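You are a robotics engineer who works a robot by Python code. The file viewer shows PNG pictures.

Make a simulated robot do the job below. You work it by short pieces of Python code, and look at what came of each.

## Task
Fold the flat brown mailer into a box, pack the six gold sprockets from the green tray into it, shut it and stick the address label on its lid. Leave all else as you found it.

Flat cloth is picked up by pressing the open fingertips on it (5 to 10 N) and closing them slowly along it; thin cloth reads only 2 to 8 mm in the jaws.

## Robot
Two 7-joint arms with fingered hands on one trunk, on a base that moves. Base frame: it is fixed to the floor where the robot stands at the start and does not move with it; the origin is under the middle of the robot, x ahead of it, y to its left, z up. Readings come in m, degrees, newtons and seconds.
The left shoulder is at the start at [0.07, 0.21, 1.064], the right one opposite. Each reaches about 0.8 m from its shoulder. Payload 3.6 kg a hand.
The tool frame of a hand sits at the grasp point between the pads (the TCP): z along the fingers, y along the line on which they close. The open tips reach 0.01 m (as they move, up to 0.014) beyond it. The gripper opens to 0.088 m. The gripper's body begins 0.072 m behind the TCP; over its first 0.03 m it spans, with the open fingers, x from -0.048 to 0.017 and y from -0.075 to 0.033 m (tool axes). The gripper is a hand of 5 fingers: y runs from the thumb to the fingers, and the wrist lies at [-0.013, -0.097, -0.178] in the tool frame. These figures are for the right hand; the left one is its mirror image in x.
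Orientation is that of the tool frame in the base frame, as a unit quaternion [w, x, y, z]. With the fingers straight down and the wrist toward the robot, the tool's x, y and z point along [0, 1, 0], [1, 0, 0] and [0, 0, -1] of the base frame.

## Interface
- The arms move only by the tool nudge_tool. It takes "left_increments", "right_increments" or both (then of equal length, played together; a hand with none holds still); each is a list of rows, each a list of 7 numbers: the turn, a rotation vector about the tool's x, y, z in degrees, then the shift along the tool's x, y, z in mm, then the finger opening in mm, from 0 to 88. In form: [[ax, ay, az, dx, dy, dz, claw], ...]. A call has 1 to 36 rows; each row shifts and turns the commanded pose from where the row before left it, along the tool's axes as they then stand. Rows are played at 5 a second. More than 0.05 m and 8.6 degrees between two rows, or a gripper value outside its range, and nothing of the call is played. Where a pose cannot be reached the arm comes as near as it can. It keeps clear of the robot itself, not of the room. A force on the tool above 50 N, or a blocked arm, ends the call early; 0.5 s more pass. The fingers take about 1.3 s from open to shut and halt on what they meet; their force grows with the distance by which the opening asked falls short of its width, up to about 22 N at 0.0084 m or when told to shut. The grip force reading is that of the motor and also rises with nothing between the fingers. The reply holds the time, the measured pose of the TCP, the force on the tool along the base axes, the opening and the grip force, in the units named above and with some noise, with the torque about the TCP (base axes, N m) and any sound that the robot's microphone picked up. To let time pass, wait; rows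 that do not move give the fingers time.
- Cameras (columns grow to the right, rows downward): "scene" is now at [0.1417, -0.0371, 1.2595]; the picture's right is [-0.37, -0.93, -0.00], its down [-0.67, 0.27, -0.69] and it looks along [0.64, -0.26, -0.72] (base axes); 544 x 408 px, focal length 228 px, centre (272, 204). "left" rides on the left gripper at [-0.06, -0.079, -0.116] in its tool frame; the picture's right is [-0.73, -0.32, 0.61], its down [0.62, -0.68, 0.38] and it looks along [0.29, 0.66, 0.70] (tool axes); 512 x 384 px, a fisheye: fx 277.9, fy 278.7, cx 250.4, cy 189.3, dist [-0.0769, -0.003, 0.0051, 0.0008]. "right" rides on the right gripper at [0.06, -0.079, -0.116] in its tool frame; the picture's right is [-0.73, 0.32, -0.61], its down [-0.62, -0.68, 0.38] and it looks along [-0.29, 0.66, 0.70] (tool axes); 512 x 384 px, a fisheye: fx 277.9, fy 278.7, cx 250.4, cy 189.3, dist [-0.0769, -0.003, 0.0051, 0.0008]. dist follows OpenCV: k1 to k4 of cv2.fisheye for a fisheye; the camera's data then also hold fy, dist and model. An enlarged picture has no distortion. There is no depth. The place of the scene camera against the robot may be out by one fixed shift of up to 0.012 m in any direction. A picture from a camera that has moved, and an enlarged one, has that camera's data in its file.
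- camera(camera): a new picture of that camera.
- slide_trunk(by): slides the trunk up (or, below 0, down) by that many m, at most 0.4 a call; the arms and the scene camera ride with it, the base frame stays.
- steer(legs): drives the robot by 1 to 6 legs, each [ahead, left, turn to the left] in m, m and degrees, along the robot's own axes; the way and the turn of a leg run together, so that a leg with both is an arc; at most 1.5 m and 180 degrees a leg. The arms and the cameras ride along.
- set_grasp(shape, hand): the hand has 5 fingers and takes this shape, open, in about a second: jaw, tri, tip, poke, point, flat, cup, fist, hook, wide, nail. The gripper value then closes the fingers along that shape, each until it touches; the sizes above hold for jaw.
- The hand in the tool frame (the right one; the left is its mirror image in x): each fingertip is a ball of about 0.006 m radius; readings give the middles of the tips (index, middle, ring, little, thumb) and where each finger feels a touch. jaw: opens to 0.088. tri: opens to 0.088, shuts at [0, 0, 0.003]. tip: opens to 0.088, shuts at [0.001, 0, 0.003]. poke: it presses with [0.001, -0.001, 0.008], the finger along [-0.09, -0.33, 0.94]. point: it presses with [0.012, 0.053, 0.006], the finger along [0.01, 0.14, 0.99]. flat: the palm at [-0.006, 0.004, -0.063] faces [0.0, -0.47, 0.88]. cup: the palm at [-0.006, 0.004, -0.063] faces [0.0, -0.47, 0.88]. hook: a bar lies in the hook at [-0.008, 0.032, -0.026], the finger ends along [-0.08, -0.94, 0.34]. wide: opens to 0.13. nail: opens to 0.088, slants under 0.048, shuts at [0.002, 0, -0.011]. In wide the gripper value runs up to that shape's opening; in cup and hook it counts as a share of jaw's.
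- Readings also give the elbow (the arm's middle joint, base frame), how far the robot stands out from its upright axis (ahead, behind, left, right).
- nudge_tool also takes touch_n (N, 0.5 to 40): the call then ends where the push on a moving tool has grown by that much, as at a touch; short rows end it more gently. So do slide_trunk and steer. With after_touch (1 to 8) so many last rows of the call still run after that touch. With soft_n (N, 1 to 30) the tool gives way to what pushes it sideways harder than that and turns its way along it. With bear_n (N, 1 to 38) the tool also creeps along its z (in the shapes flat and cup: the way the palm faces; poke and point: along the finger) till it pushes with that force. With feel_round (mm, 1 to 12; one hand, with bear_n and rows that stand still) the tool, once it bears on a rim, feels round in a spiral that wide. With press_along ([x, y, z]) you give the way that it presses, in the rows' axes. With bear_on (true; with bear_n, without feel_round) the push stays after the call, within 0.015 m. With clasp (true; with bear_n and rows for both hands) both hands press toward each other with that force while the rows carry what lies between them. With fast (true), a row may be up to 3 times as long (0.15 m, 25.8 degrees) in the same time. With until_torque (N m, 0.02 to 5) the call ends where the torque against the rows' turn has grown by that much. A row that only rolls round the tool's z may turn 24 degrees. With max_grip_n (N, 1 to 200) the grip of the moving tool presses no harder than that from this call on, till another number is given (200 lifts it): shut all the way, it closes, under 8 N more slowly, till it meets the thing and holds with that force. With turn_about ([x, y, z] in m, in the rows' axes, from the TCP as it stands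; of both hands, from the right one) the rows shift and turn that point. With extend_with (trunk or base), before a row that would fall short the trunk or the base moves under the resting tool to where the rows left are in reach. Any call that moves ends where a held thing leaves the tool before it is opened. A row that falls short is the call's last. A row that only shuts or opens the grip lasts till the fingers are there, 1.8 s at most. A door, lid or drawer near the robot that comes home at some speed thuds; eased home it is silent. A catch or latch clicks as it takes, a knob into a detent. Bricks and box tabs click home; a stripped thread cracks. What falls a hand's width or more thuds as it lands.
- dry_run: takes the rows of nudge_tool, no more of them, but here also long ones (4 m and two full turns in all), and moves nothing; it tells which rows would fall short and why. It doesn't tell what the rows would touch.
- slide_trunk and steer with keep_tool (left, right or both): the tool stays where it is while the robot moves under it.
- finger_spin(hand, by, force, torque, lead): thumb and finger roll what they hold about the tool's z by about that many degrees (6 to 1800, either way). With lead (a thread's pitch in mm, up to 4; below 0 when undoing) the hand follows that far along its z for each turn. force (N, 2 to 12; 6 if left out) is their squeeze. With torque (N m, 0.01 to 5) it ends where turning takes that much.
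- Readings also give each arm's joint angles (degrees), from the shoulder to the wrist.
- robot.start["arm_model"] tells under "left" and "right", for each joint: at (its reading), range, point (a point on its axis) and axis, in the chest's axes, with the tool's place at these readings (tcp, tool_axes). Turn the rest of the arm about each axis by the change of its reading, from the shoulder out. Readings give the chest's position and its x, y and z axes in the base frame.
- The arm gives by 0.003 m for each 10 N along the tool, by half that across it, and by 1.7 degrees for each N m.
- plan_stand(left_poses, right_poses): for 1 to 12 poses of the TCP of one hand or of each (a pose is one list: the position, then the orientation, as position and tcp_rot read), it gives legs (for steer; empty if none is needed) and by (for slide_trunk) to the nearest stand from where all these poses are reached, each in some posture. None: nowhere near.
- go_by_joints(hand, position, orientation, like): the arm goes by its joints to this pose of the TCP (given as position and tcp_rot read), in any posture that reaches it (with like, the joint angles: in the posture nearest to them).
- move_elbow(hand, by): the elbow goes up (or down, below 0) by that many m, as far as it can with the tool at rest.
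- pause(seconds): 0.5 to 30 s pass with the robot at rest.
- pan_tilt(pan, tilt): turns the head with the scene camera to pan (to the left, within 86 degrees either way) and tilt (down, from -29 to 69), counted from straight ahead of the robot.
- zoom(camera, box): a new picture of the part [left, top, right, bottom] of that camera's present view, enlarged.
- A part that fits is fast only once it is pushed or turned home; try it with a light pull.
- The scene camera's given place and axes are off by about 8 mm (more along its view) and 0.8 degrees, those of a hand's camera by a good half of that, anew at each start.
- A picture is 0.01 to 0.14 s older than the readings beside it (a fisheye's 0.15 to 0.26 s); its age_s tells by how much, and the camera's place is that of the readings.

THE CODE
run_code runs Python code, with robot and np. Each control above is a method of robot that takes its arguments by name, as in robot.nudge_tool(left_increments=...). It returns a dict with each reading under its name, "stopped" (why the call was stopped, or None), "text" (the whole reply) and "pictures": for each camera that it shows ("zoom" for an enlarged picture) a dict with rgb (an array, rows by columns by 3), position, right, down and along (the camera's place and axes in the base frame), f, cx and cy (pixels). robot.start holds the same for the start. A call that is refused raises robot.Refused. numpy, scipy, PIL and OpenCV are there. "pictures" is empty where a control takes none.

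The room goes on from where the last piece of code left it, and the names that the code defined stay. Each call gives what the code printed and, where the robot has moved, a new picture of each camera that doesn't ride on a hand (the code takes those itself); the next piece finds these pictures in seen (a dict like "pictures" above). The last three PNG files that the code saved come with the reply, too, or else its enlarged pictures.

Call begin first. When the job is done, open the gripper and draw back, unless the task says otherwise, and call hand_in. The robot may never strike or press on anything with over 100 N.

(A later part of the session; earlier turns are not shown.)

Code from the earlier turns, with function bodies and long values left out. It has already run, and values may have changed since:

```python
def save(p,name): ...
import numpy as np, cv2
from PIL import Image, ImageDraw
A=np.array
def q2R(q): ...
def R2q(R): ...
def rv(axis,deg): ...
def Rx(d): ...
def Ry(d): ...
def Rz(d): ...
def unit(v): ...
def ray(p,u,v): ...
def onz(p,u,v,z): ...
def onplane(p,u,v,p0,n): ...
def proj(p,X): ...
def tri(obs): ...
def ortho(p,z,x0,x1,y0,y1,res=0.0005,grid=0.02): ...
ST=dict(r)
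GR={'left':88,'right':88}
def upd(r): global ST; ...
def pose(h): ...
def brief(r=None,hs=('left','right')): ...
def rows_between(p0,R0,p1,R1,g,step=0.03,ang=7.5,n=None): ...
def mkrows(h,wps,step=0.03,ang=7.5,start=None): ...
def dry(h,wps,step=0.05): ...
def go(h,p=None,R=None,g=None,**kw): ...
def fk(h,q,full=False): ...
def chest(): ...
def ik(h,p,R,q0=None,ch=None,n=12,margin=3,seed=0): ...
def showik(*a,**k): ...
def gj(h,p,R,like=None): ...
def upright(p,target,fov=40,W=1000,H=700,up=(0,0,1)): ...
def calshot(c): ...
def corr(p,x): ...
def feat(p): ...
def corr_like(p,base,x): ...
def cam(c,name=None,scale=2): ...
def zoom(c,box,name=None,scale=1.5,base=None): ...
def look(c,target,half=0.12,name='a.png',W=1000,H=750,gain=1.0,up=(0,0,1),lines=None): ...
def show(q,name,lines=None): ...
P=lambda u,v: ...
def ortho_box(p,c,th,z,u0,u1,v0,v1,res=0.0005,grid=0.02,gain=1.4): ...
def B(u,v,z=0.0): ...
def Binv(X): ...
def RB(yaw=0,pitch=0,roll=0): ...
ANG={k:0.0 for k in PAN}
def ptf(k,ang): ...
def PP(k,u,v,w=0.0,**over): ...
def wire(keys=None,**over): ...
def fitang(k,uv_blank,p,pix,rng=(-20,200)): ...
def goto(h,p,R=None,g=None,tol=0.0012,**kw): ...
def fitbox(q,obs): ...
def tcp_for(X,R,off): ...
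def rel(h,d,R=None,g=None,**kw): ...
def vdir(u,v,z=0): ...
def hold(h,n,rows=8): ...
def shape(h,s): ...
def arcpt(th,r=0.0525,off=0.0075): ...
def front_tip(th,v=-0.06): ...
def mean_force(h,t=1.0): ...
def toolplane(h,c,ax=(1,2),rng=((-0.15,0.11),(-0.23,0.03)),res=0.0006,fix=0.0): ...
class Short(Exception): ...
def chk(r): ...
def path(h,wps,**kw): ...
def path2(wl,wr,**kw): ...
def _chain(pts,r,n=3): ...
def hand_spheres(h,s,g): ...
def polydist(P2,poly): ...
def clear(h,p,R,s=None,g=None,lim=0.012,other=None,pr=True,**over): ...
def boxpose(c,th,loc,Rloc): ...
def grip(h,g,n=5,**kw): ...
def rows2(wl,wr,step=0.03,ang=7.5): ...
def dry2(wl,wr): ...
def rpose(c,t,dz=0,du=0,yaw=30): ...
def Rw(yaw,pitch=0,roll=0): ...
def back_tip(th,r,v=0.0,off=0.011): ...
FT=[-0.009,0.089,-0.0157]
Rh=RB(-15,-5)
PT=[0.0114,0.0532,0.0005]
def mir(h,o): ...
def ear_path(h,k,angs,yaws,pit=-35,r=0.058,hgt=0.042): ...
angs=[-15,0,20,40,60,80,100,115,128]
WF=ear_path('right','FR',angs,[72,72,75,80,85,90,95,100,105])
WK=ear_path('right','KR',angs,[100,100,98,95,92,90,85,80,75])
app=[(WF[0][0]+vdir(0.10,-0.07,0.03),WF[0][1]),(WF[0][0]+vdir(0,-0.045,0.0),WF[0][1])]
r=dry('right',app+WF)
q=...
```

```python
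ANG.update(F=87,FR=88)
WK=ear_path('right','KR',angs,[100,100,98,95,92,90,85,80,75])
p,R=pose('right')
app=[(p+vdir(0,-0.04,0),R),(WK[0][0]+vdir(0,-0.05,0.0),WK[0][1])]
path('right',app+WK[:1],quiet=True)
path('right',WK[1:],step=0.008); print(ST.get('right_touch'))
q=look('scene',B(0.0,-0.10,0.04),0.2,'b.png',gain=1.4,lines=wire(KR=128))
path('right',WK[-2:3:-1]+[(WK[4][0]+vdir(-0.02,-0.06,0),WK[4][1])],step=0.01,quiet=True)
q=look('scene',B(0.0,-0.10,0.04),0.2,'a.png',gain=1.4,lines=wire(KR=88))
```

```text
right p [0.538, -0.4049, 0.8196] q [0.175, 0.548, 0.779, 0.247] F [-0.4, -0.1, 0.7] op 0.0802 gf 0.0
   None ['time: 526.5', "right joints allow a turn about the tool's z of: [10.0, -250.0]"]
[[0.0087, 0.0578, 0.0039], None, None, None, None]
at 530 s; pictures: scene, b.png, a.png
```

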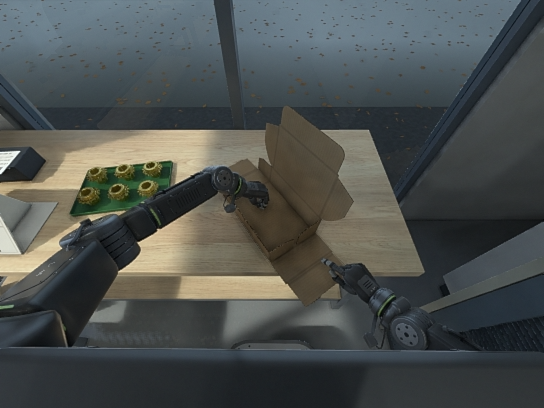

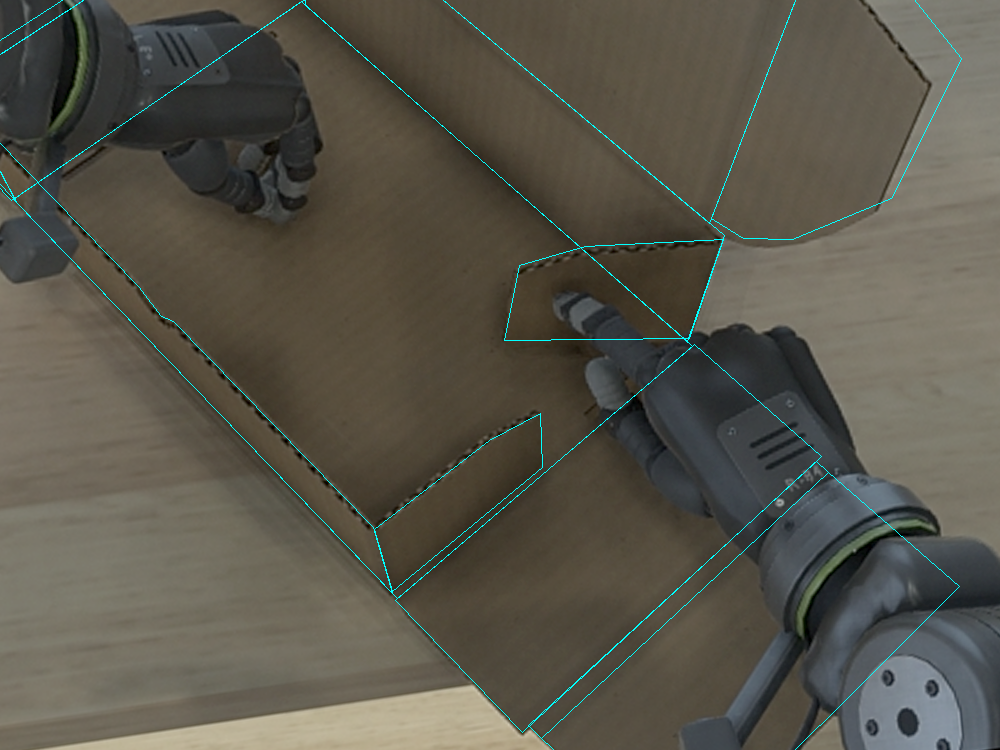

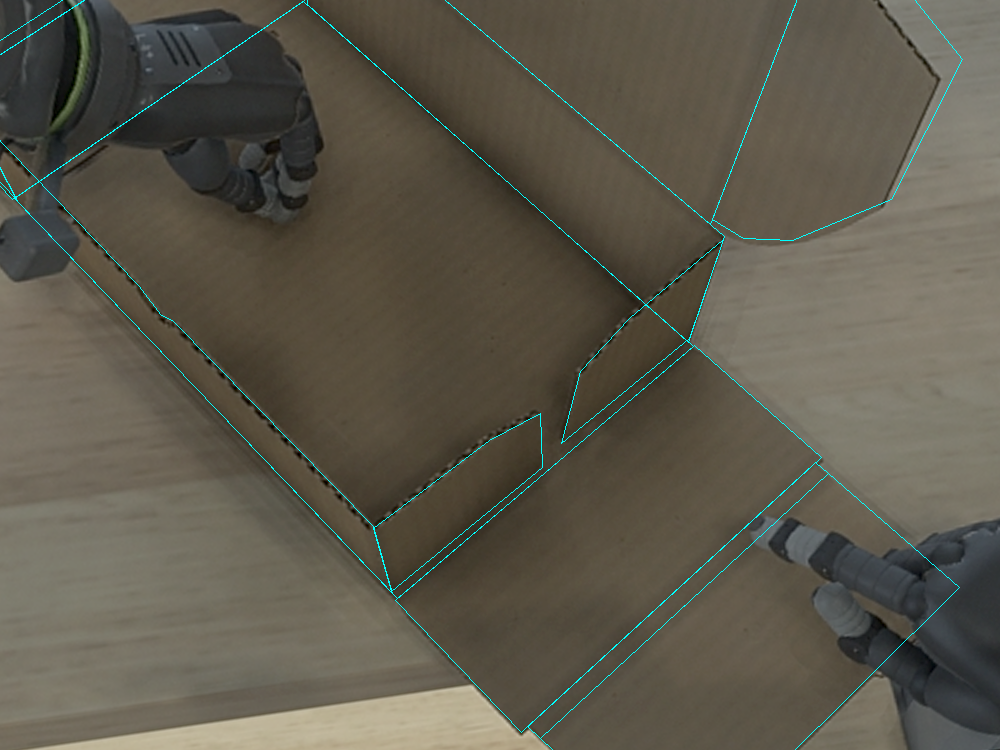

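```python
ANG.update(KR=88,K=82,lid=-2)
rel('right',vdir(0,-0.04,0.03),quiet=True)
shape('right','flat'); upd(robot.pause(seconds=1)); print(ST['right_fingertips'])
R0=RB(88,-28)
W0=[(tcp_for(B(-0.03,-0.315,0.05),R0,FT),R0),(tcp_for(B(-0.03,-0.315,-0.022),R0,FT),R0),(tcp_for(B(-0.03,-0.24,-0.022),R0,FT),R0)]
for w in W0: clear('right',*w,lim=0.02)
def side_tip(sv,th,r,u=0.0,off=0.008):
    t=np.radians(th); return B(u,sv*(0.131+r*np.cos(t)+off*np.sin(t)),0.0015+r*np.sin(t)-off*np.cos(t))
W1=[(tcp_for(side_tip(-1,t,r_,u),R0,FT),R0) for t,r_,u in [(10,0.108,-0.03),(25,0.103,-0.025),(40,0.098,-0.02),(55,0.095,-0.015),(62,0.093,-0.01)]]
r=dry('right',W0+W1)
```

```text
[[0.0099, 0.0797, -0.0202], [-0.009, 0.089, -0.0162], [-0.0278, 0.0811, -0.019], [-0.0458, 0.0648, -0.0305], [0.034, 0.0472, -0.0396]]
    right clear
    right clear
    right index-IR 19
every row is in reach
right fingertips at the last pose, as now bent (base frame): [[0.46, -0.37, 0.879], [0.479, -0.381, 0.88], [0.482, -0.401, 0.879], [0.474, -0.428, 0.882], [0.415, -0.371, 0.882]]
at 533 s; pictures: scene
```

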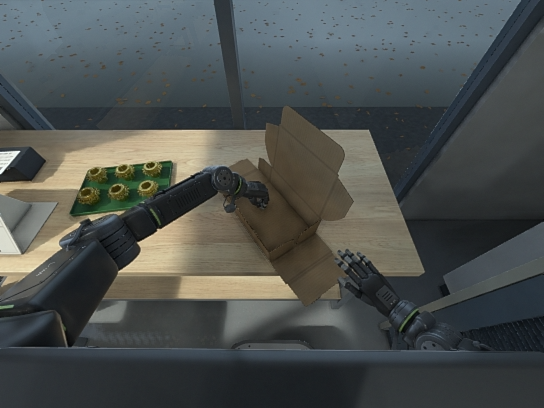

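```python
path('right',W0,quiet=True)
path('right',W1,step=0.008); print(ST.get('right_touch'))
q=look('scene',B(0.0,-0.13,0.05),0.2,'a.png',gain=1.4,lines=wire(SR=55,PR=15,IR=15))
q2=look('left',B(0.0,-0.15,0.06),0.14,'b.png',gain=1.4,W=800,H=600,lines=wire(['SR','IR','FR','KR'],SR=55,PR=15,IR=15))
```

```text
right p [0.4159, -0.4126, 0.8234] q [0.117, 0.466, 0.851, 0.213] F [-1.1, -0.3, -0.8] op 0.0808 gf 0.0
   None ['time: 540.3', "right joints allow a turn about the tool's z of: [20.0, -230.0]"]
[None, [-0.0059, 0.0979, -0.0193], None, None, None]
at 540 s; pictures: scene, a.png, b.png
```

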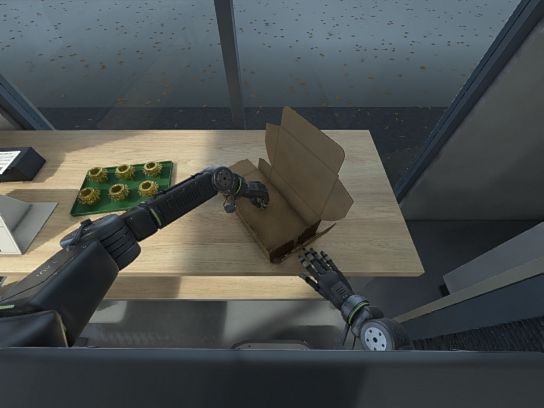

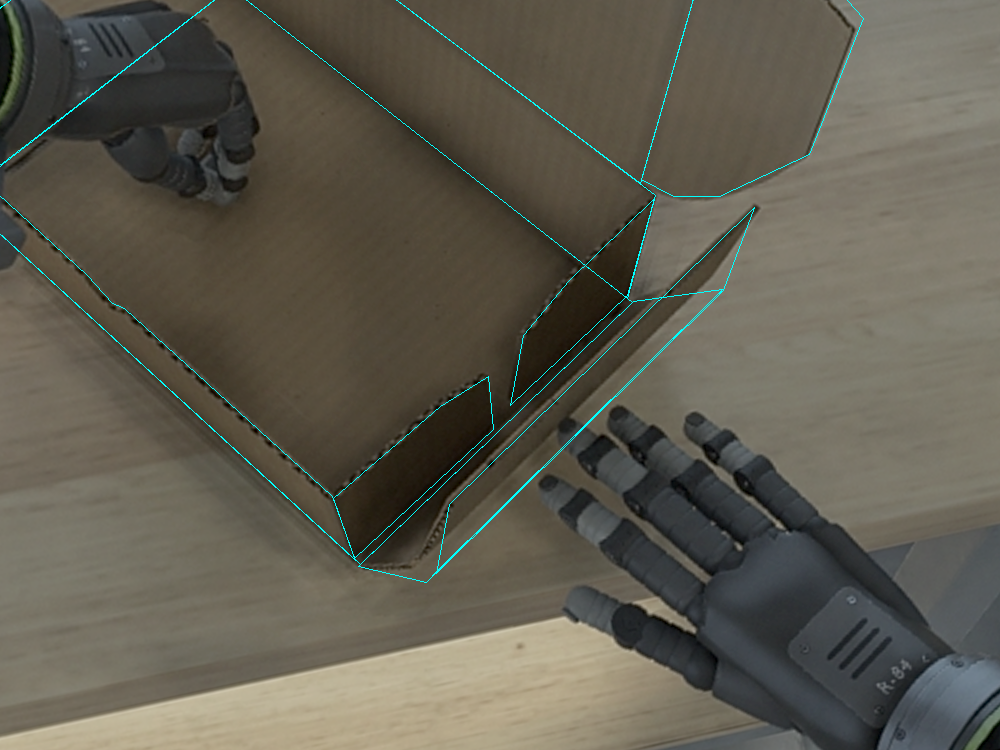

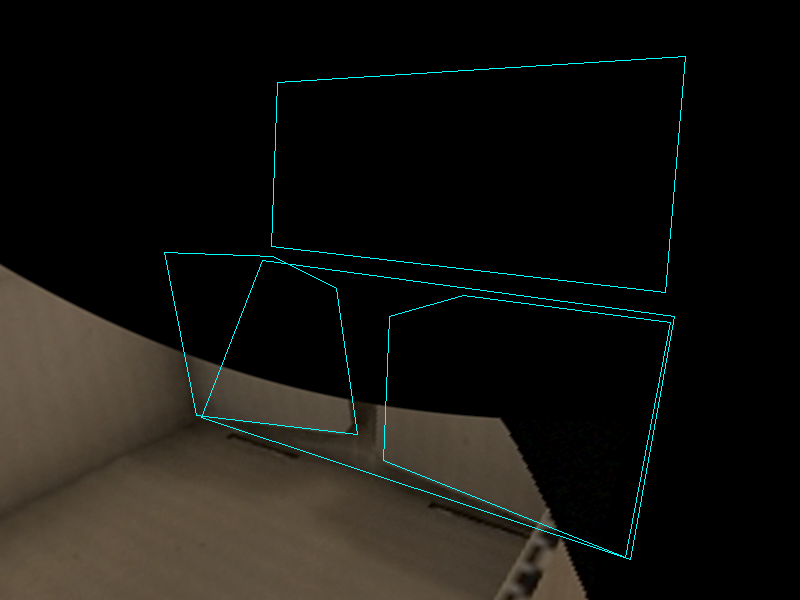

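```python
R1=RB(90,-20)
path('right',[(tcp_for(side_tip(-1,45,0.095,-0.01),R0,FT),R0),(tcp_for(side_tip(-1,30,0.095,-0.01),R0,FT),R0)],step=0.01,quiet=True); print(ST.get('right_touch'))
W=[(tcp_for(side_tip(-1,t,r_,0.0),R1,FT),R1) for t,r_ in [(33,0.075),(40,0.058),(52,0.055),(65,0.054),(78,0.053),(88,0.053)]]
for w in W[:2]: clear('right',*w,lim=0.008,SR=42,PR=8,IR=8)
path('right',W,step=0.006); print(ST.get('right_touch'))
p,R=pose('right'); print(Binv(p+R@A(ST['right_touch'][1])))
q=look('scene',B(0.0,-0.13,0.05),0.2,'a.png',gain=1.4,lines=wire(SR=90,PR=8,IR=8))
```

```text
None
    right clear
    right clear
right p [0.4489, -0.4062, 0.8082] q [0.08, 0.46, 0.87, 0.156] F [-1.7, -0.9, -2.3] op 0.0808 gf 0.2
   None ['time: 545.7', "right joints allow a turn about the tool's z of: [20.0, -250.0]"]
[None, [-0.0071, 0.0956, -0.0161], None, None, None]
[-0.0011 -0.1359  0.0563]
at 546 s; pictures: scene, a.png
```

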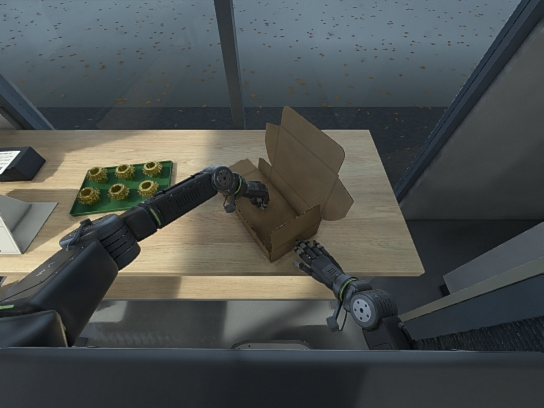

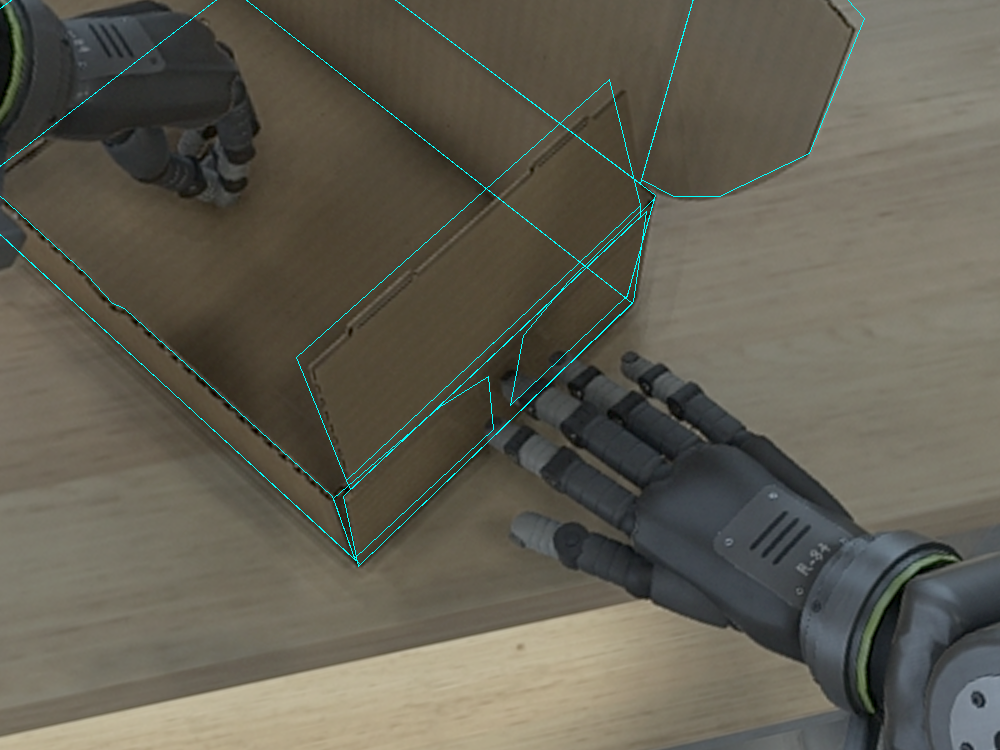

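```python
rel('right',vdir(0,0.004,0),step=0.002)
path('right',[(tcp_for(side_tip(-1,t,r_,0.0),R1,FT),R1) for t,r_ in [(75,0.054),(55,0.056),(35,0.085)]],step=0.008,quiet=True)
rel('right',vdir(0,-0.04,0.03),quiet=True)
shape('right','jaw')
def jawpose(sv,T,F,u=0.0):
    """T thumb ball centre, F finger ball centre in (inward v, z), v counted from the box middle (negative outside); returns p,R,opening"""
    T=A(T);F=A(F); d=F-T; L=np.linalg.norm(d); pit=-np.degrees(np.arctan2(d[1],d[0]))
    R=RB(-sv*90,pit); m=(T+F)/2; c=B(u-0.009,-sv*m[0],m[1])
    return c-R@A([0,0,0.002]),R,float(np.clip((L-0.012)*1000,0,88))
def Fc(b,r=0.05,sp=(-0.128,0.0735)):
    t=np.radians(b); return A(sp)+r*A([np.sin(t),np.cos(t)])+0.0085*A([-np.cos(t),np.sin(t)])
def open45(F): return A(F)-0.1*A([.707,.707])
ROLL=[(open45((-0.20,0.112)),(-0.20,0.112)),(open45((-0.165,0.12)),(-0.165,0.12)),(open45(Fc(5)),Fc(5)),(open45(Fc(25)),Fc(25)),(open45(Fc(45)),Fc(45)),((-0.152,0.044),Fc(60)),((-0.141,0.043),Fc(75)),((-0.139,0.042),Fc(90)),
      ((-0.139,0.041),Fc(105)),((-0.139,0.040),Fc(120)),((-0.139,0.038),Fc(135,0.048)),((-0.139,0.036),Fc(150,0.046)),((-0.139,0.034),Fc(165,0.044)),((-0.139,0.033),Fc(178,0.042))]
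BET=[8,8,5,25,45,60,75,90,105,120,135,150,165,178]
WJ=[jawpose(-1,T,F) for T,F in ROLL]
for w,b,i in zip(WJ,BET,range(20)):
    print(i,b,round(w[2]),end=''); clear('right',w[0],w[1],'jaw',w[2],lim=0.006,other=pose('left'),SR=62 if i<2 else 90,PR=b/2,IR=b/2)
dry('right',WJ)
q=look('scene',B(0.0,-0.13,0.05),0.2,'a.png',gain=1.4,lines=wire(SR=62,PR=6,IR=6))
```

```text
right p [0.4506, -0.4054, 0.8095] q [0.082, 0.46, 0.87, 0.157] F [-4.8, -2.4, -0.6] op 0.0808 gf 0.1
   None ['time: 546.4', "right joints allow a turn about the tool's z of: [20.0, -250.0]"]
0 8 88    right clear
1 8 88    right ring-IR -7, index-IR -6, middle-IR -6, little-IR -4
2 5 88    right index-IR -2, middle-IR -2, ring-IR 0
3 25 88    right index-IR -4, middle-IR -4, ring-IR -1
4 45 88    right middle-IR -5, index-IR -5, ring-IR -2
5 60 76    right index-IR -5, middle-IR -5, ring-IR -2
6 75 66    right index-IR -5, middle-IR -5, ring-IR -3, thumb-SR 3, thumb-FR 3
7 90 61    right index-IR -5, middle-IR -5, ring-IR -3, thumb-SR 1, thumb-FR 1
8 105 55    right index-IR -5, middle-IR -5, ring-IR -3, thumb-SR 1, thumb-FR 1
9 120 49    right index-IR -5, middle-IR -5, ring-IR -3, thumb-SR 0, thumb-FR 1, little-IR 6
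10 135 40    right middle-IR -4, index-IR -4, ring-IR -3, thumb-SR 0, thumb-FR 0, little-IR 5, thumb-PR 5
11 150 29    right middle-IR -4, index-IR -4, ring-IR -3, thumb-SR 0, thumb-FR 0, little-IR 3, thumb-PR 5
12 165 19    right middle-IR -4, index-IR -4, ring-IR -3, thumb-SR 0, thumb-FR 0, little-IR 1, thumb-PR 5
13 178 9    right middle-IR -3, index-IR -3, ring-IR -3, little-IR -2, thumb-SR 0, thumb-FR 0, index-FR 5, ring-KR 5
every row is in reach
right fingertips at the last pose, as now bent (base frame): [[0.561, -0.321, 0.828], [0.57, -0.332, 0.827], [0.579, -0.344, 0.83], [0.585, -0.356, 0.848], [0.481, -0.376, 0.835]]
at 551 s; pictures: scene, a.png
```

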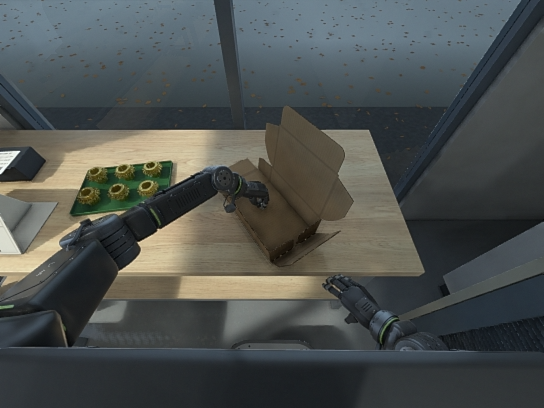

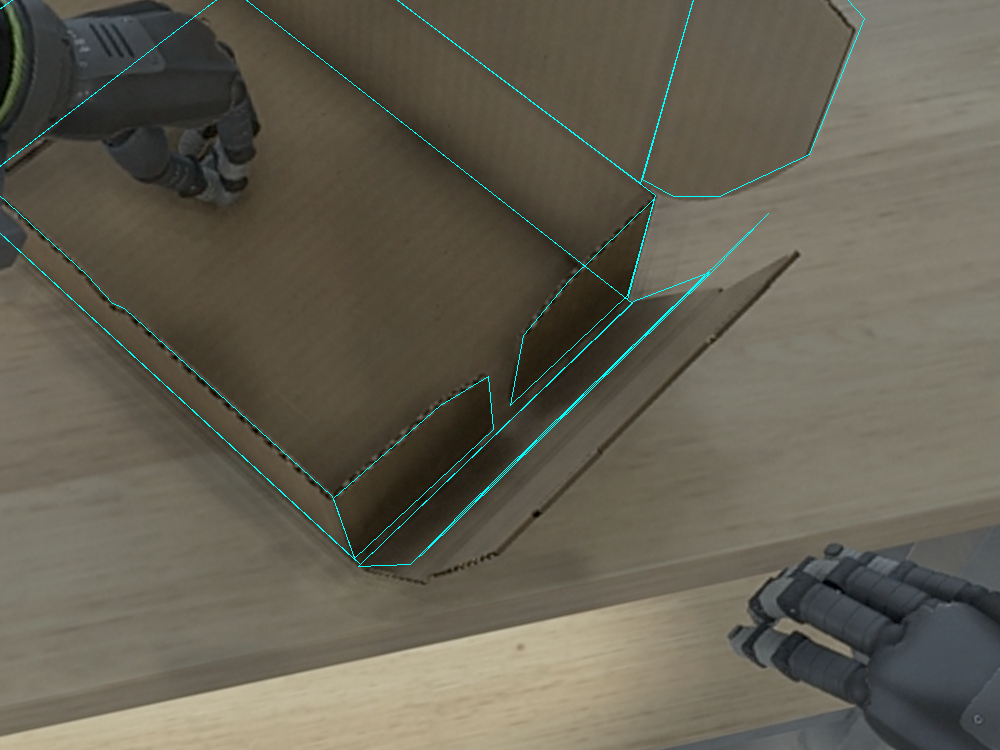

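```python
def Fc(b,r=0.05,sp=(-0.128,0.0745)):
    t=np.radians(b); return A(sp)+r*A([np.sin(t),np.cos(t)])+0.0115*A([-np.cos(t),np.sin(t)])
def roll_plan():
    pre=[(-0.228,0.098),(-0.205,0.111),(-0.17,0.123),Fc(5),Fc(25),Fc(45)]
    return [(open45(F),F) for F in pre]+[((-0.152,0.045),Fc(60)),((-0.141,0.044),Fc(75)),((-0.139,0.043),Fc(90)),
      ((-0.139,0.042),Fc(105)),((-0.139,0.040),Fc(120)),((-0.139,0.038),Fc(135,0.048)),((-0.139,0.036),Fc(150,0.046)),((-0.139,0.034),Fc(165,0.044)),((-0.139,0.033),Fc(178,0.042))]
WJ=[jawpose(-1,T,F) for T,F in roll_plan()]
path('right',WJ[:1],quiet=True)
path('right',WJ[1:6],step=0.006); print(ST.get('right_touch'))
q=look('scene',B(0.0,-0.13,0.05),0.2,'b.png',gain=1.4,lines=wire(SR=90,PR=22,IR=22))
```

```text
right p [0.5156, -0.3609, 0.8828] q [0.177, 0.428, 0.817, 0.343] F [-2.4, -0.6, 0.3] op 0.0817 gf 0.1
   None ['time: 557.5', "right joints allow a turn about the tool's z of: [20.0, -110.0]"]
[None, [-0.0089, 0.0538, 0.0087], None, None, None]
at 558 s; pictures: scene, b.png
```

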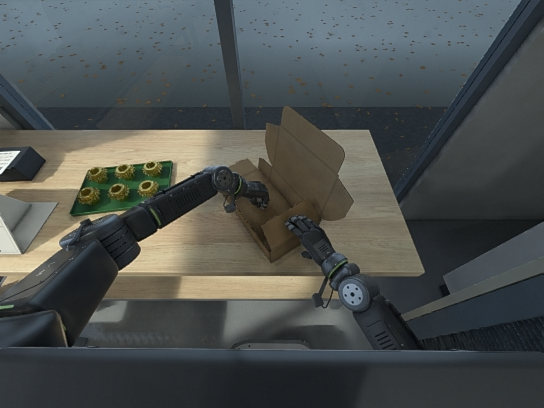

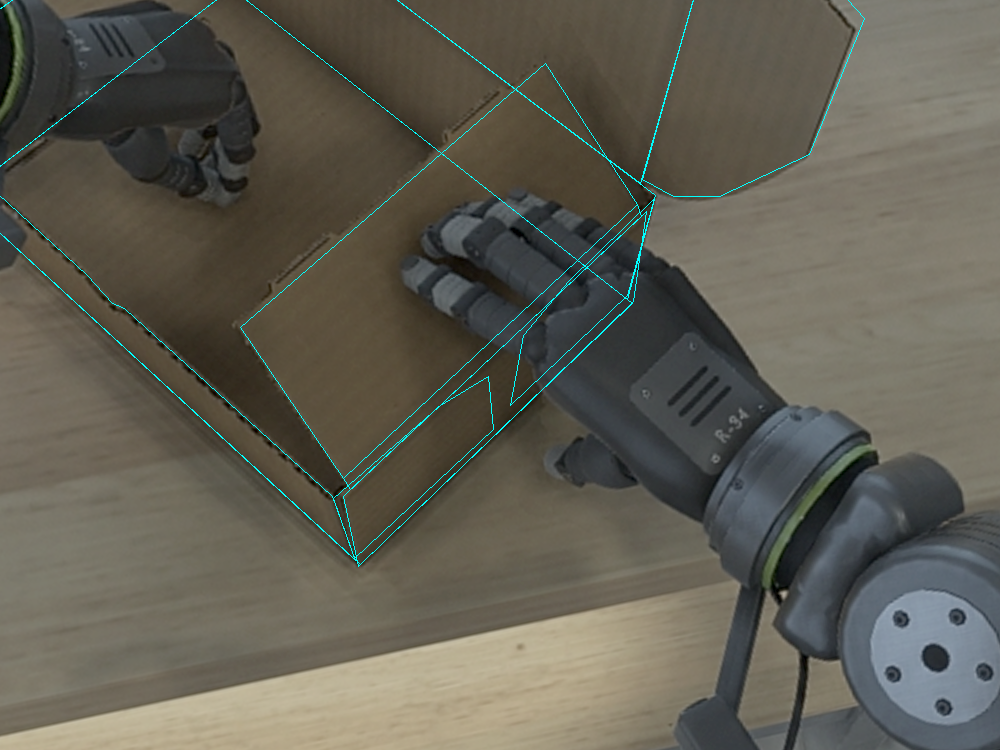

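```python
def st(h):
    p,R=pose(h); print('F',ST[h+'_force'],'op',ST[h+'_opening'],'gf',ST[h+'_gripper_force'],'touch',[None if t is None else np.round(Binv(p+R@A(t))*1000).astype(int).tolist() for t in (ST.get(h+'_touch') or [])],'sound',ST.get('sound'),ST['stopped'])
for i in range(6,11):
    path('right',WJ[i:i+1],step=0.004,ang=3,quiet=True); st('right')
q=look('scene',B(0.0,-0.11,0.05),0.17,'b.png',gain=1.4,lines=wire(SR=90,PR=60,IR=60))
q2=look('left',B(0.0,-0.09,0.02),0.11,'a.png',gain=1.4,W=800,H=600)
```

```text
F [-1.6, -1.2, 0.9] op 0.0765 gf 0.1 touch [None, [0, -83, 105], None, None, None] sound None None
F [-1.7, -1.7, 2.1] op 0.068 gf 1.4 touch [[-13, -84, 91], None, None, None, [-7, -134, 44]] sound None None
F [-3.7, -3.7, 4.7] op 0.0591 gf 1.6 touch [[-12, -79, 78], None, None, None, [-8, -134, 43]] sound None None
F [-2.3, -3.4, 4.7] op 0.0569 gf 3.4 touch [[-14, -78, 68], None, None, None, [-9, -131, 42]] sound None None
F [-1.1, -1.9, 5.0] op 0.048 gf 1.7 touch [[-13, -83, 55], None, None, None, [-9, -133, 41]] sound None None
at 567 s; pictures: scene, b.png, a.png
```

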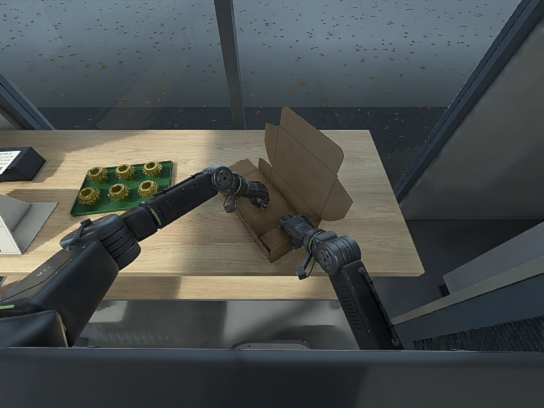

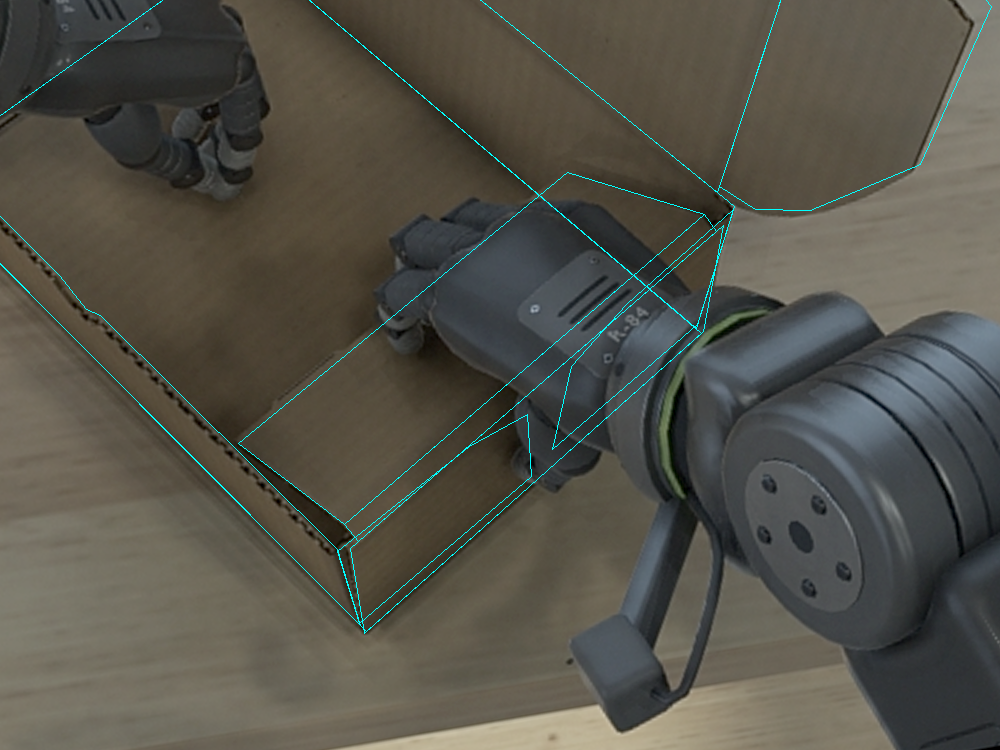

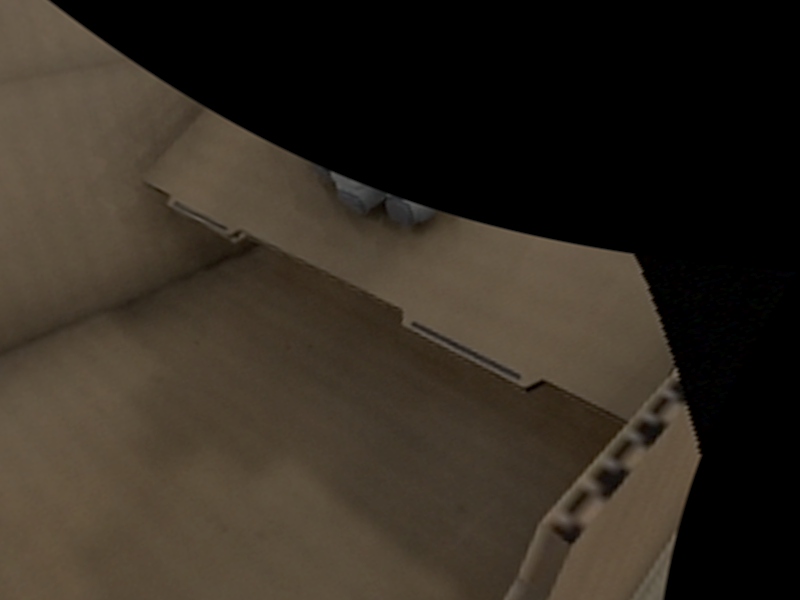

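```python
def st(h):
    p,R=pose(h); ex=[l for l in ST['text'].split('\n') if 'sound' in l.lower() or 'click' in l.lower() or 'heard' in l.lower()]
    print('F',ST[h+'_force'],'op',ST[h+'_opening'],'gf',ST[h+'_gripper_force'],'touch',[None if t is None else np.round(Binv(p+R@A(t))*1000).astype(int).tolist() for t in (ST.get(h+'_touch') or [])],ex,ST['stopped'])
ims=[]
for i in range(11,15):
    path('right',WJ[i:i+1],step=0.003,ang=2.5,quiet=True); st('right')
    ims.append(look('left',B(0.0,-0.11,0.015),0.10,None,gain=1.4,W=600,H=420)['rgb'])
Image.fromarray(np.vstack([np.hstack(ims[:2]),np.hstack(ims[2:])])).save('a.png')
```

```text
F [-1.9, -0.9, 5.8] op 0.0393 gf 1.8 touch [[-14, -91, 43], None, None, None, [-9, -133, 37]] [] None
F [-2.5, -2.5, 5.8] op 0.0302 gf 4.0 touch [[-15, -101, 38], [-1, -101, 38], None, None, [-10, -132, 37]] [] None
F [-3.4, -2.4, 5.6] op 0.0217 gf 4.4 touch [[-14, -114, 33], [-1, -113, 33], None, None, [-10, -134, 35]] [] None
F [-6.0, -3.1, 0.9] op 0.0144 gf 12.5 touch [[-14, -123, 31], [0, -122, 32], None, None, [-9, -134, 33]] [] None
at 572 s; pictures: scene, a.png
```

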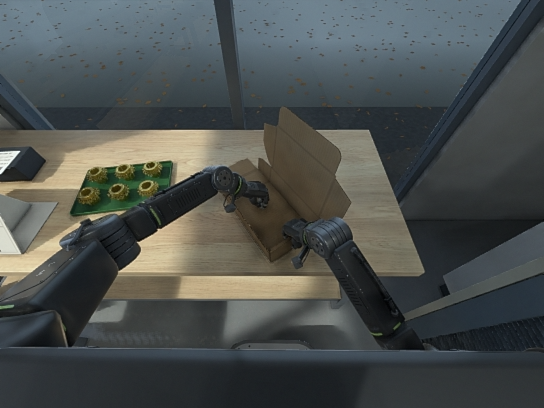

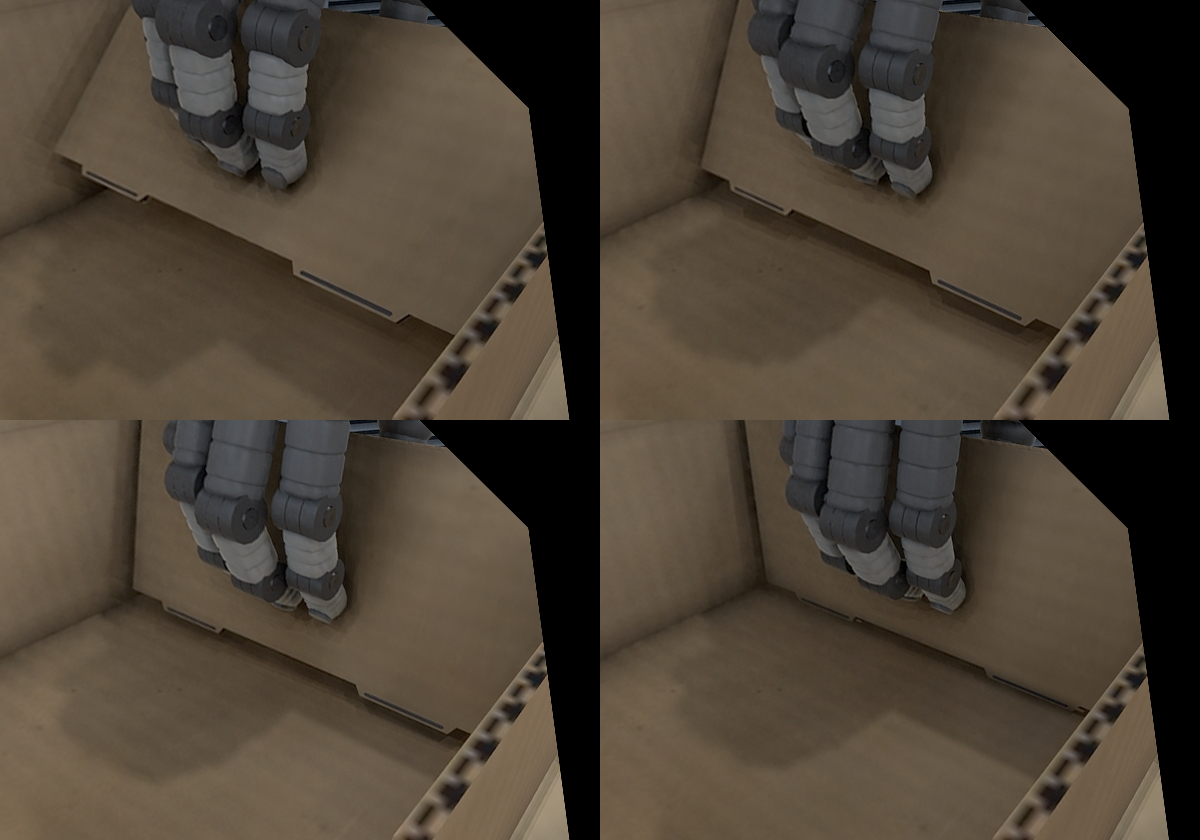

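```python
r=grip('right',0,6); st('right'); print([k for k in r if not k.startswith(('left','right'))])
q2=look('left',B(-0.01,-0.122,0.008),0.07,'a.png',gain=1.4,W=1000,H=600)
```

```text
right p [0.525, -0.354, 0.8336] q [-0.001, 0.464, 0.886, 0.0] F [-6.2, -2.0, 1.3] op 0.0103 gf 21.9
   None ['time: 573.6', "right joints allow a turn about the tool's z of: [50.0, -210.0]"]
[[0.005, 0.0039, 0.0025], [-0.0101, 0.0042, 0.0006], [-0.0225, 0.0041, -0.0011], None, [0.0008, -0.0061, 0.0013]]
F [-6.2, -2.0, 1.3] op 0.0103 gf 21.9 touch [[-14, -124, 31], [1, -123, 33], [14, -124, 35], None, [-9, -134, 32]] [] None
['stopped', 'text', 'time', 'trunk travel left (down, up)', 'robot x, y, heading', 'stands out', 'chest position', 'chest axes', 'head pan, tilt', 'pictures']
at 574 s; pictures: scene, a.png
```

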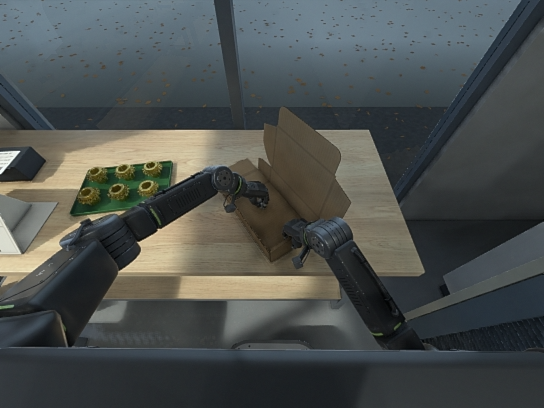

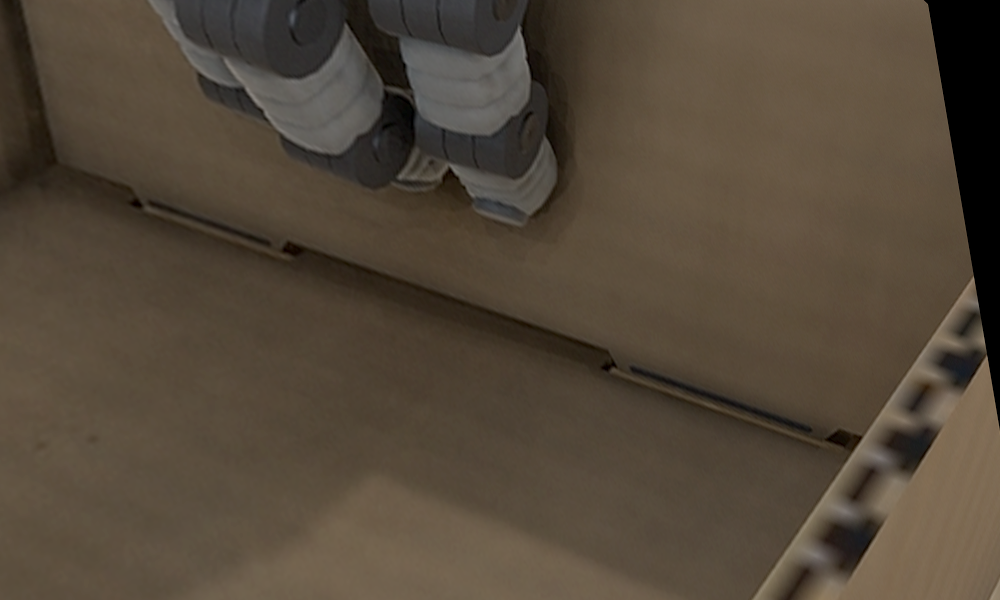

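```python
ims=[]
for d in [vdir(0,-0.0008,-0.0015),vdir(0,0,-0.0015),vdir(0,0,-0.0015),vdir(0,0,-0.001)]:
    r=upd(robot.nudge_tool(right_increments=[[0,0,0]+[float(x) for x in pose('right')[1].T@d*1000]+[0],[0,0,0,0,0,0,0]])); st('right')
    print([l for l in r['text'].split('\n') if not l.startswith(('left','right','trunk','robot x','stands','chest','head'))])
    ims.append(look('left',B(-0.045,-0.124,0.005),0.035,None,gain=1.4,W=600,H=360)['rgb'])
Image.fromarray(np.vstack([np.hstack(ims[:2]),np.hstack(ims[2:])])).save('a.png')
```

```text
F [-4.4, -2.5, 3.2] op 0.0103 gf 22.5 touch [[-13, -124, 31], [1, -123, 33], [14, -124, 35], None, [-10, -134, 32]] [] None
['time: 574.2']
F [-4.6, -2.0, 4.7] op 0.0103 gf 22.0 touch [[-14, -124, 31], [0, -124, 33], [15, -124, 35], None, [-10, -134, 32]] [] None
['time: 574.7']
F [-4.6, -1.0, 9.2] op 0.0102 gf 22.3 touch [[-13, -124, 31], [0, -124, 33], [13, -124, 34], None, [-10, -134, 32]] [] None
['time: 575.2']
F [-5.1, -1.5, 10.9] op 0.0103 gf 21.6 touch [[-14, -124, 32], [0, -124, 32], [14, -124, 34], None, [-10, -134, 31]] [] None
['time: 575.7']
at 576 s; pictures: scene, a.png
```

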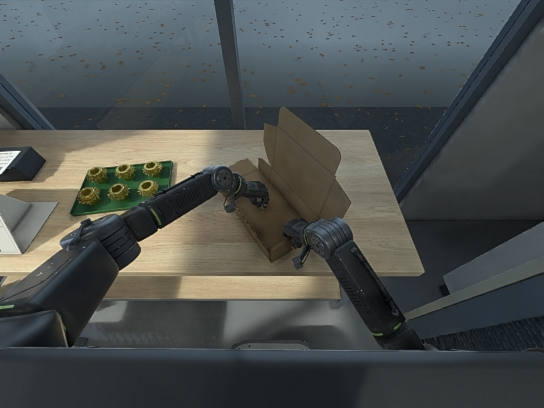

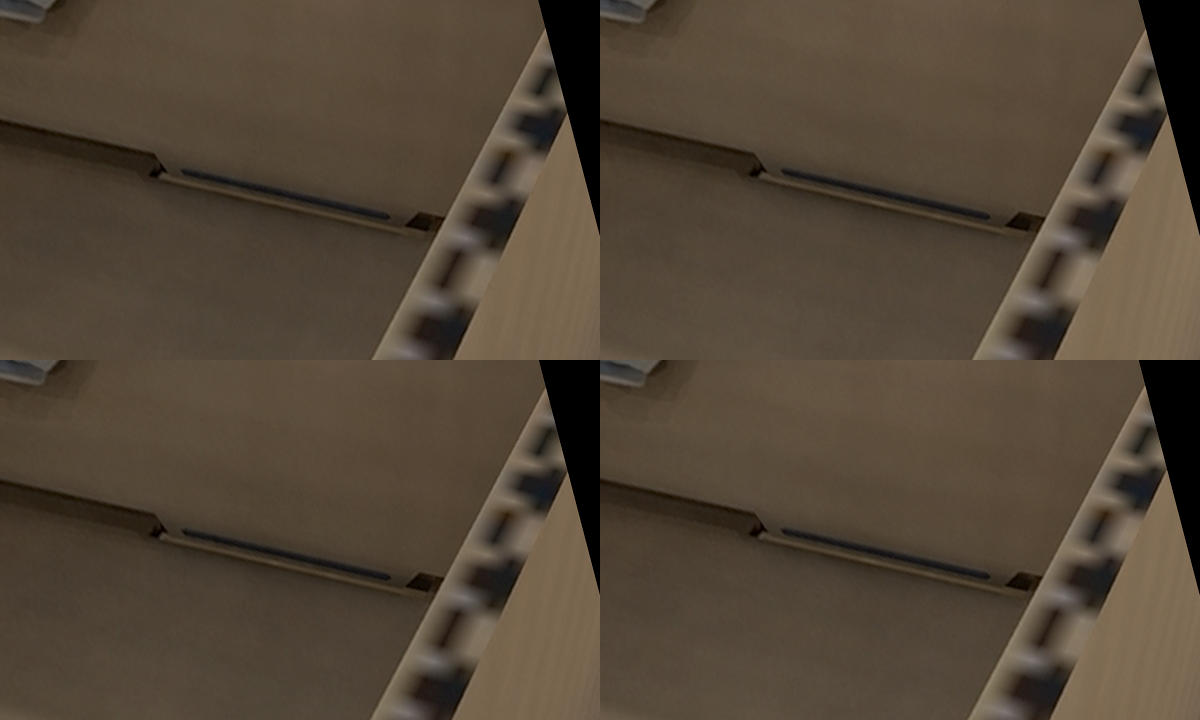

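```python
def extra(r=None): return [l for l in (r or ST)['text'].split('\n') if not l.startswith(('left','right','trunk','robot x','stands','chest','head','time'))]
def step(h,d,g=None,n=1,**kw):
    g=GR[h] if g is None else g; d=pose(h)[1].T@A(d,float)*1000/n
    r=upd(robot.nudge_tool(**{h+'_increments':[[0,0,0]+[float(x) for x in d]+[g]]*n+[[0,0,0,0,0,0,g]]},**kw)); GR[h]=g; return chk(r)
step('right',[0,0,0.004]); st('right')
ims=[]
for g in [14,24,36]:
    grip('right',g,3); st('right'); print(extra())
    ims.append(look('left',B(-0.01,-0.122,0.015),0.08,None,gain=1.4,W=600,H=420)['rgb'])
Image.fromarray(np.hstack(ims)).save('a.png')
```

```text
F [-5.2, -0.8, 4.1] op 0.0103 gf 22.5 touch [[-13, -125, 32], [-1, -124, 32], [14, -123, 34], None, [-9, -133, 33]] [] None
right p [0.5245, -0.3536, 0.8334] q [0.001, 0.464, 0.886, 0.001] F [-1.7, -2.0, 0.5] op 0.0134 gf 6.7
   None ['time: 579.3', "right joints allow a turn about the tool's z of: [50.0, -210.0]"]
[[0.0048, 0.0052, 0.0032], None, None, None, [-0.0001, -0.0047, 0.001]]
F [-1.7, -2.0, 0.5] op 0.0134 gf 6.7 touch [[-14, -123, 30], None, None, None, [-9, -133, 32]] [] None
[]
right p [0.5239, -0.354, 0.8333] q [0.001, 0.465, 0.885, 0.001] F [1.3, 0.3, 0.7] op 0.0208 gf 0.0
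   None ['time: 582.1', "right joints allow a turn about the tool's z of: [50.0, -210.0]"]
[[0.0065, 0.0091, 0.0045], None, None, None, None]
F [1.3, 0.3, 0.7] op 0.0208 gf 0.0 touch [[-16, -119, 29], None, None, None, None] [] None
[]
right p [0.5236, -0.3537, 0.8338] q [0.001, 0.464, 0.886, 0.001] F [0.1, 0.1, 1.1] op 0.0359 gf 0.0
   None ['time: 583.4', "right joints allow a turn about the tool's z of: [50.0, -210.0]"]
[[0.0052, 0.0196, 0.0049], [-0.0091, 0.0191, 0.0051], None, None, None]
F [0.1, 0.1, 1.1] op 0.0359 gf 0.0 touch [[-15, -109, 29], [-1, -110, 29], None, None, None] [] None
[]
at 583 s; pictures: scene, a.png
```

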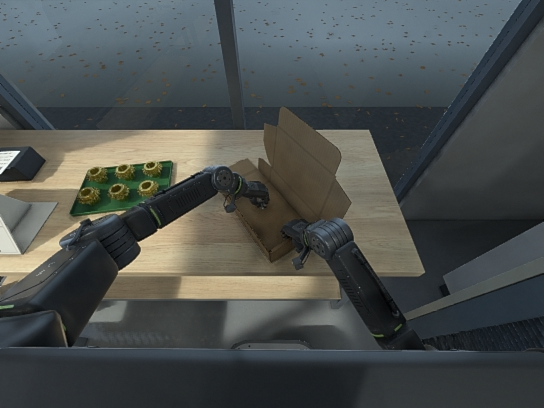

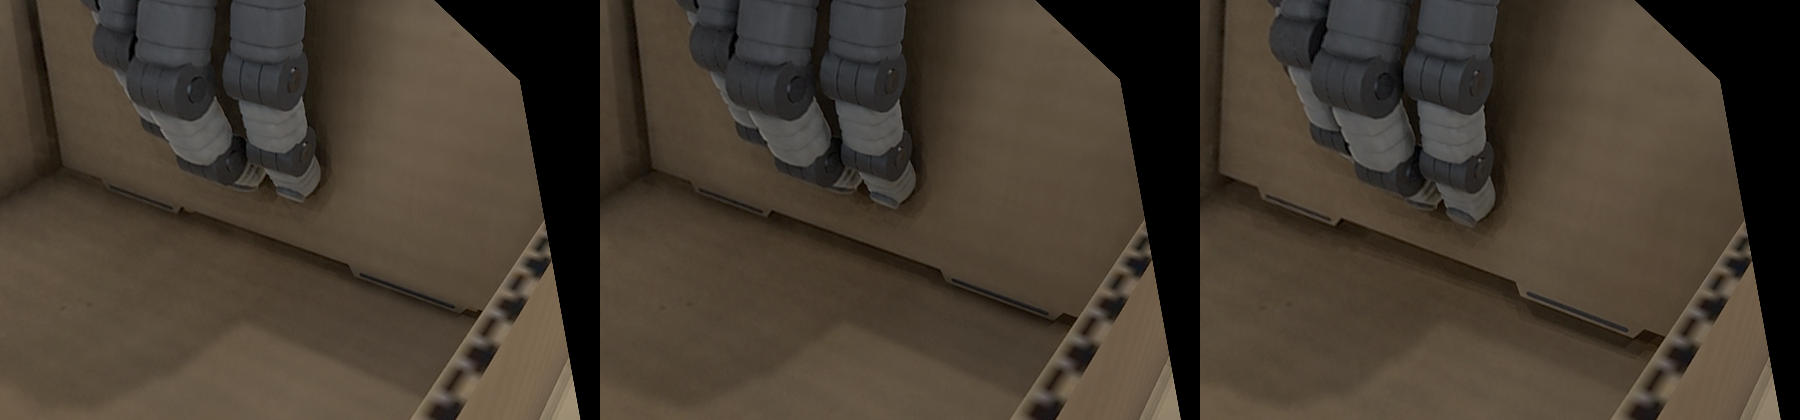

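```python
grip('right',6,5); st('right')
ANG.update(SR=90,PR=90,IR=90)
q1=look('scene',B(-0.08,-0.128,0.065),0.05,None,gain=1.6,W=800,H=600)
q2=look('right',B(-0.06,-0.128,0.065),0.045,None,gain=1.4,W=800,H=600)
q3=look('scene',B(0.08,-0.128,0.065),0.05,None,gain=1.6,W=800,H=600)
q4=look('left',B(0.07,-0.124,0.05),0.06,None,gain=1.4,W=800,H=600)
Image.fromarray(np.vstack([np.hstack([q1['rgb'],q2['rgb']]),np.hstack([q3['rgb'],q4['rgb']])])).save('a.png')
```

```text
right p [0.5224, -0.3554, 0.8336] q [0.001, 0.464, 0.886, 0.0] F [-4.5, -3.1, 0.4] op 0.0108 gf 14.7
   None ['time: 585.6', "right joints allow a turn about the tool's z of: [50.0, -210.0]"]
[[0.0057, 0.0069, 0.0034], [-0.0093, 0.007, 0.0019], [-0.0238, 0.0072, 0.0002], [-0.0362, 0.0069, -0.0097], [-0.0003, -0.0032, 0.0011]]
F [-4.5, -3.1, 0.4] op 0.0108 gf 14.7 touch [[-15, -124, 30], [0, -124, 32], [15, -123, 33], [27, -124, 43], [-9, -134, 32]] [] None
at 586 s; pictures: scene, a.png
```

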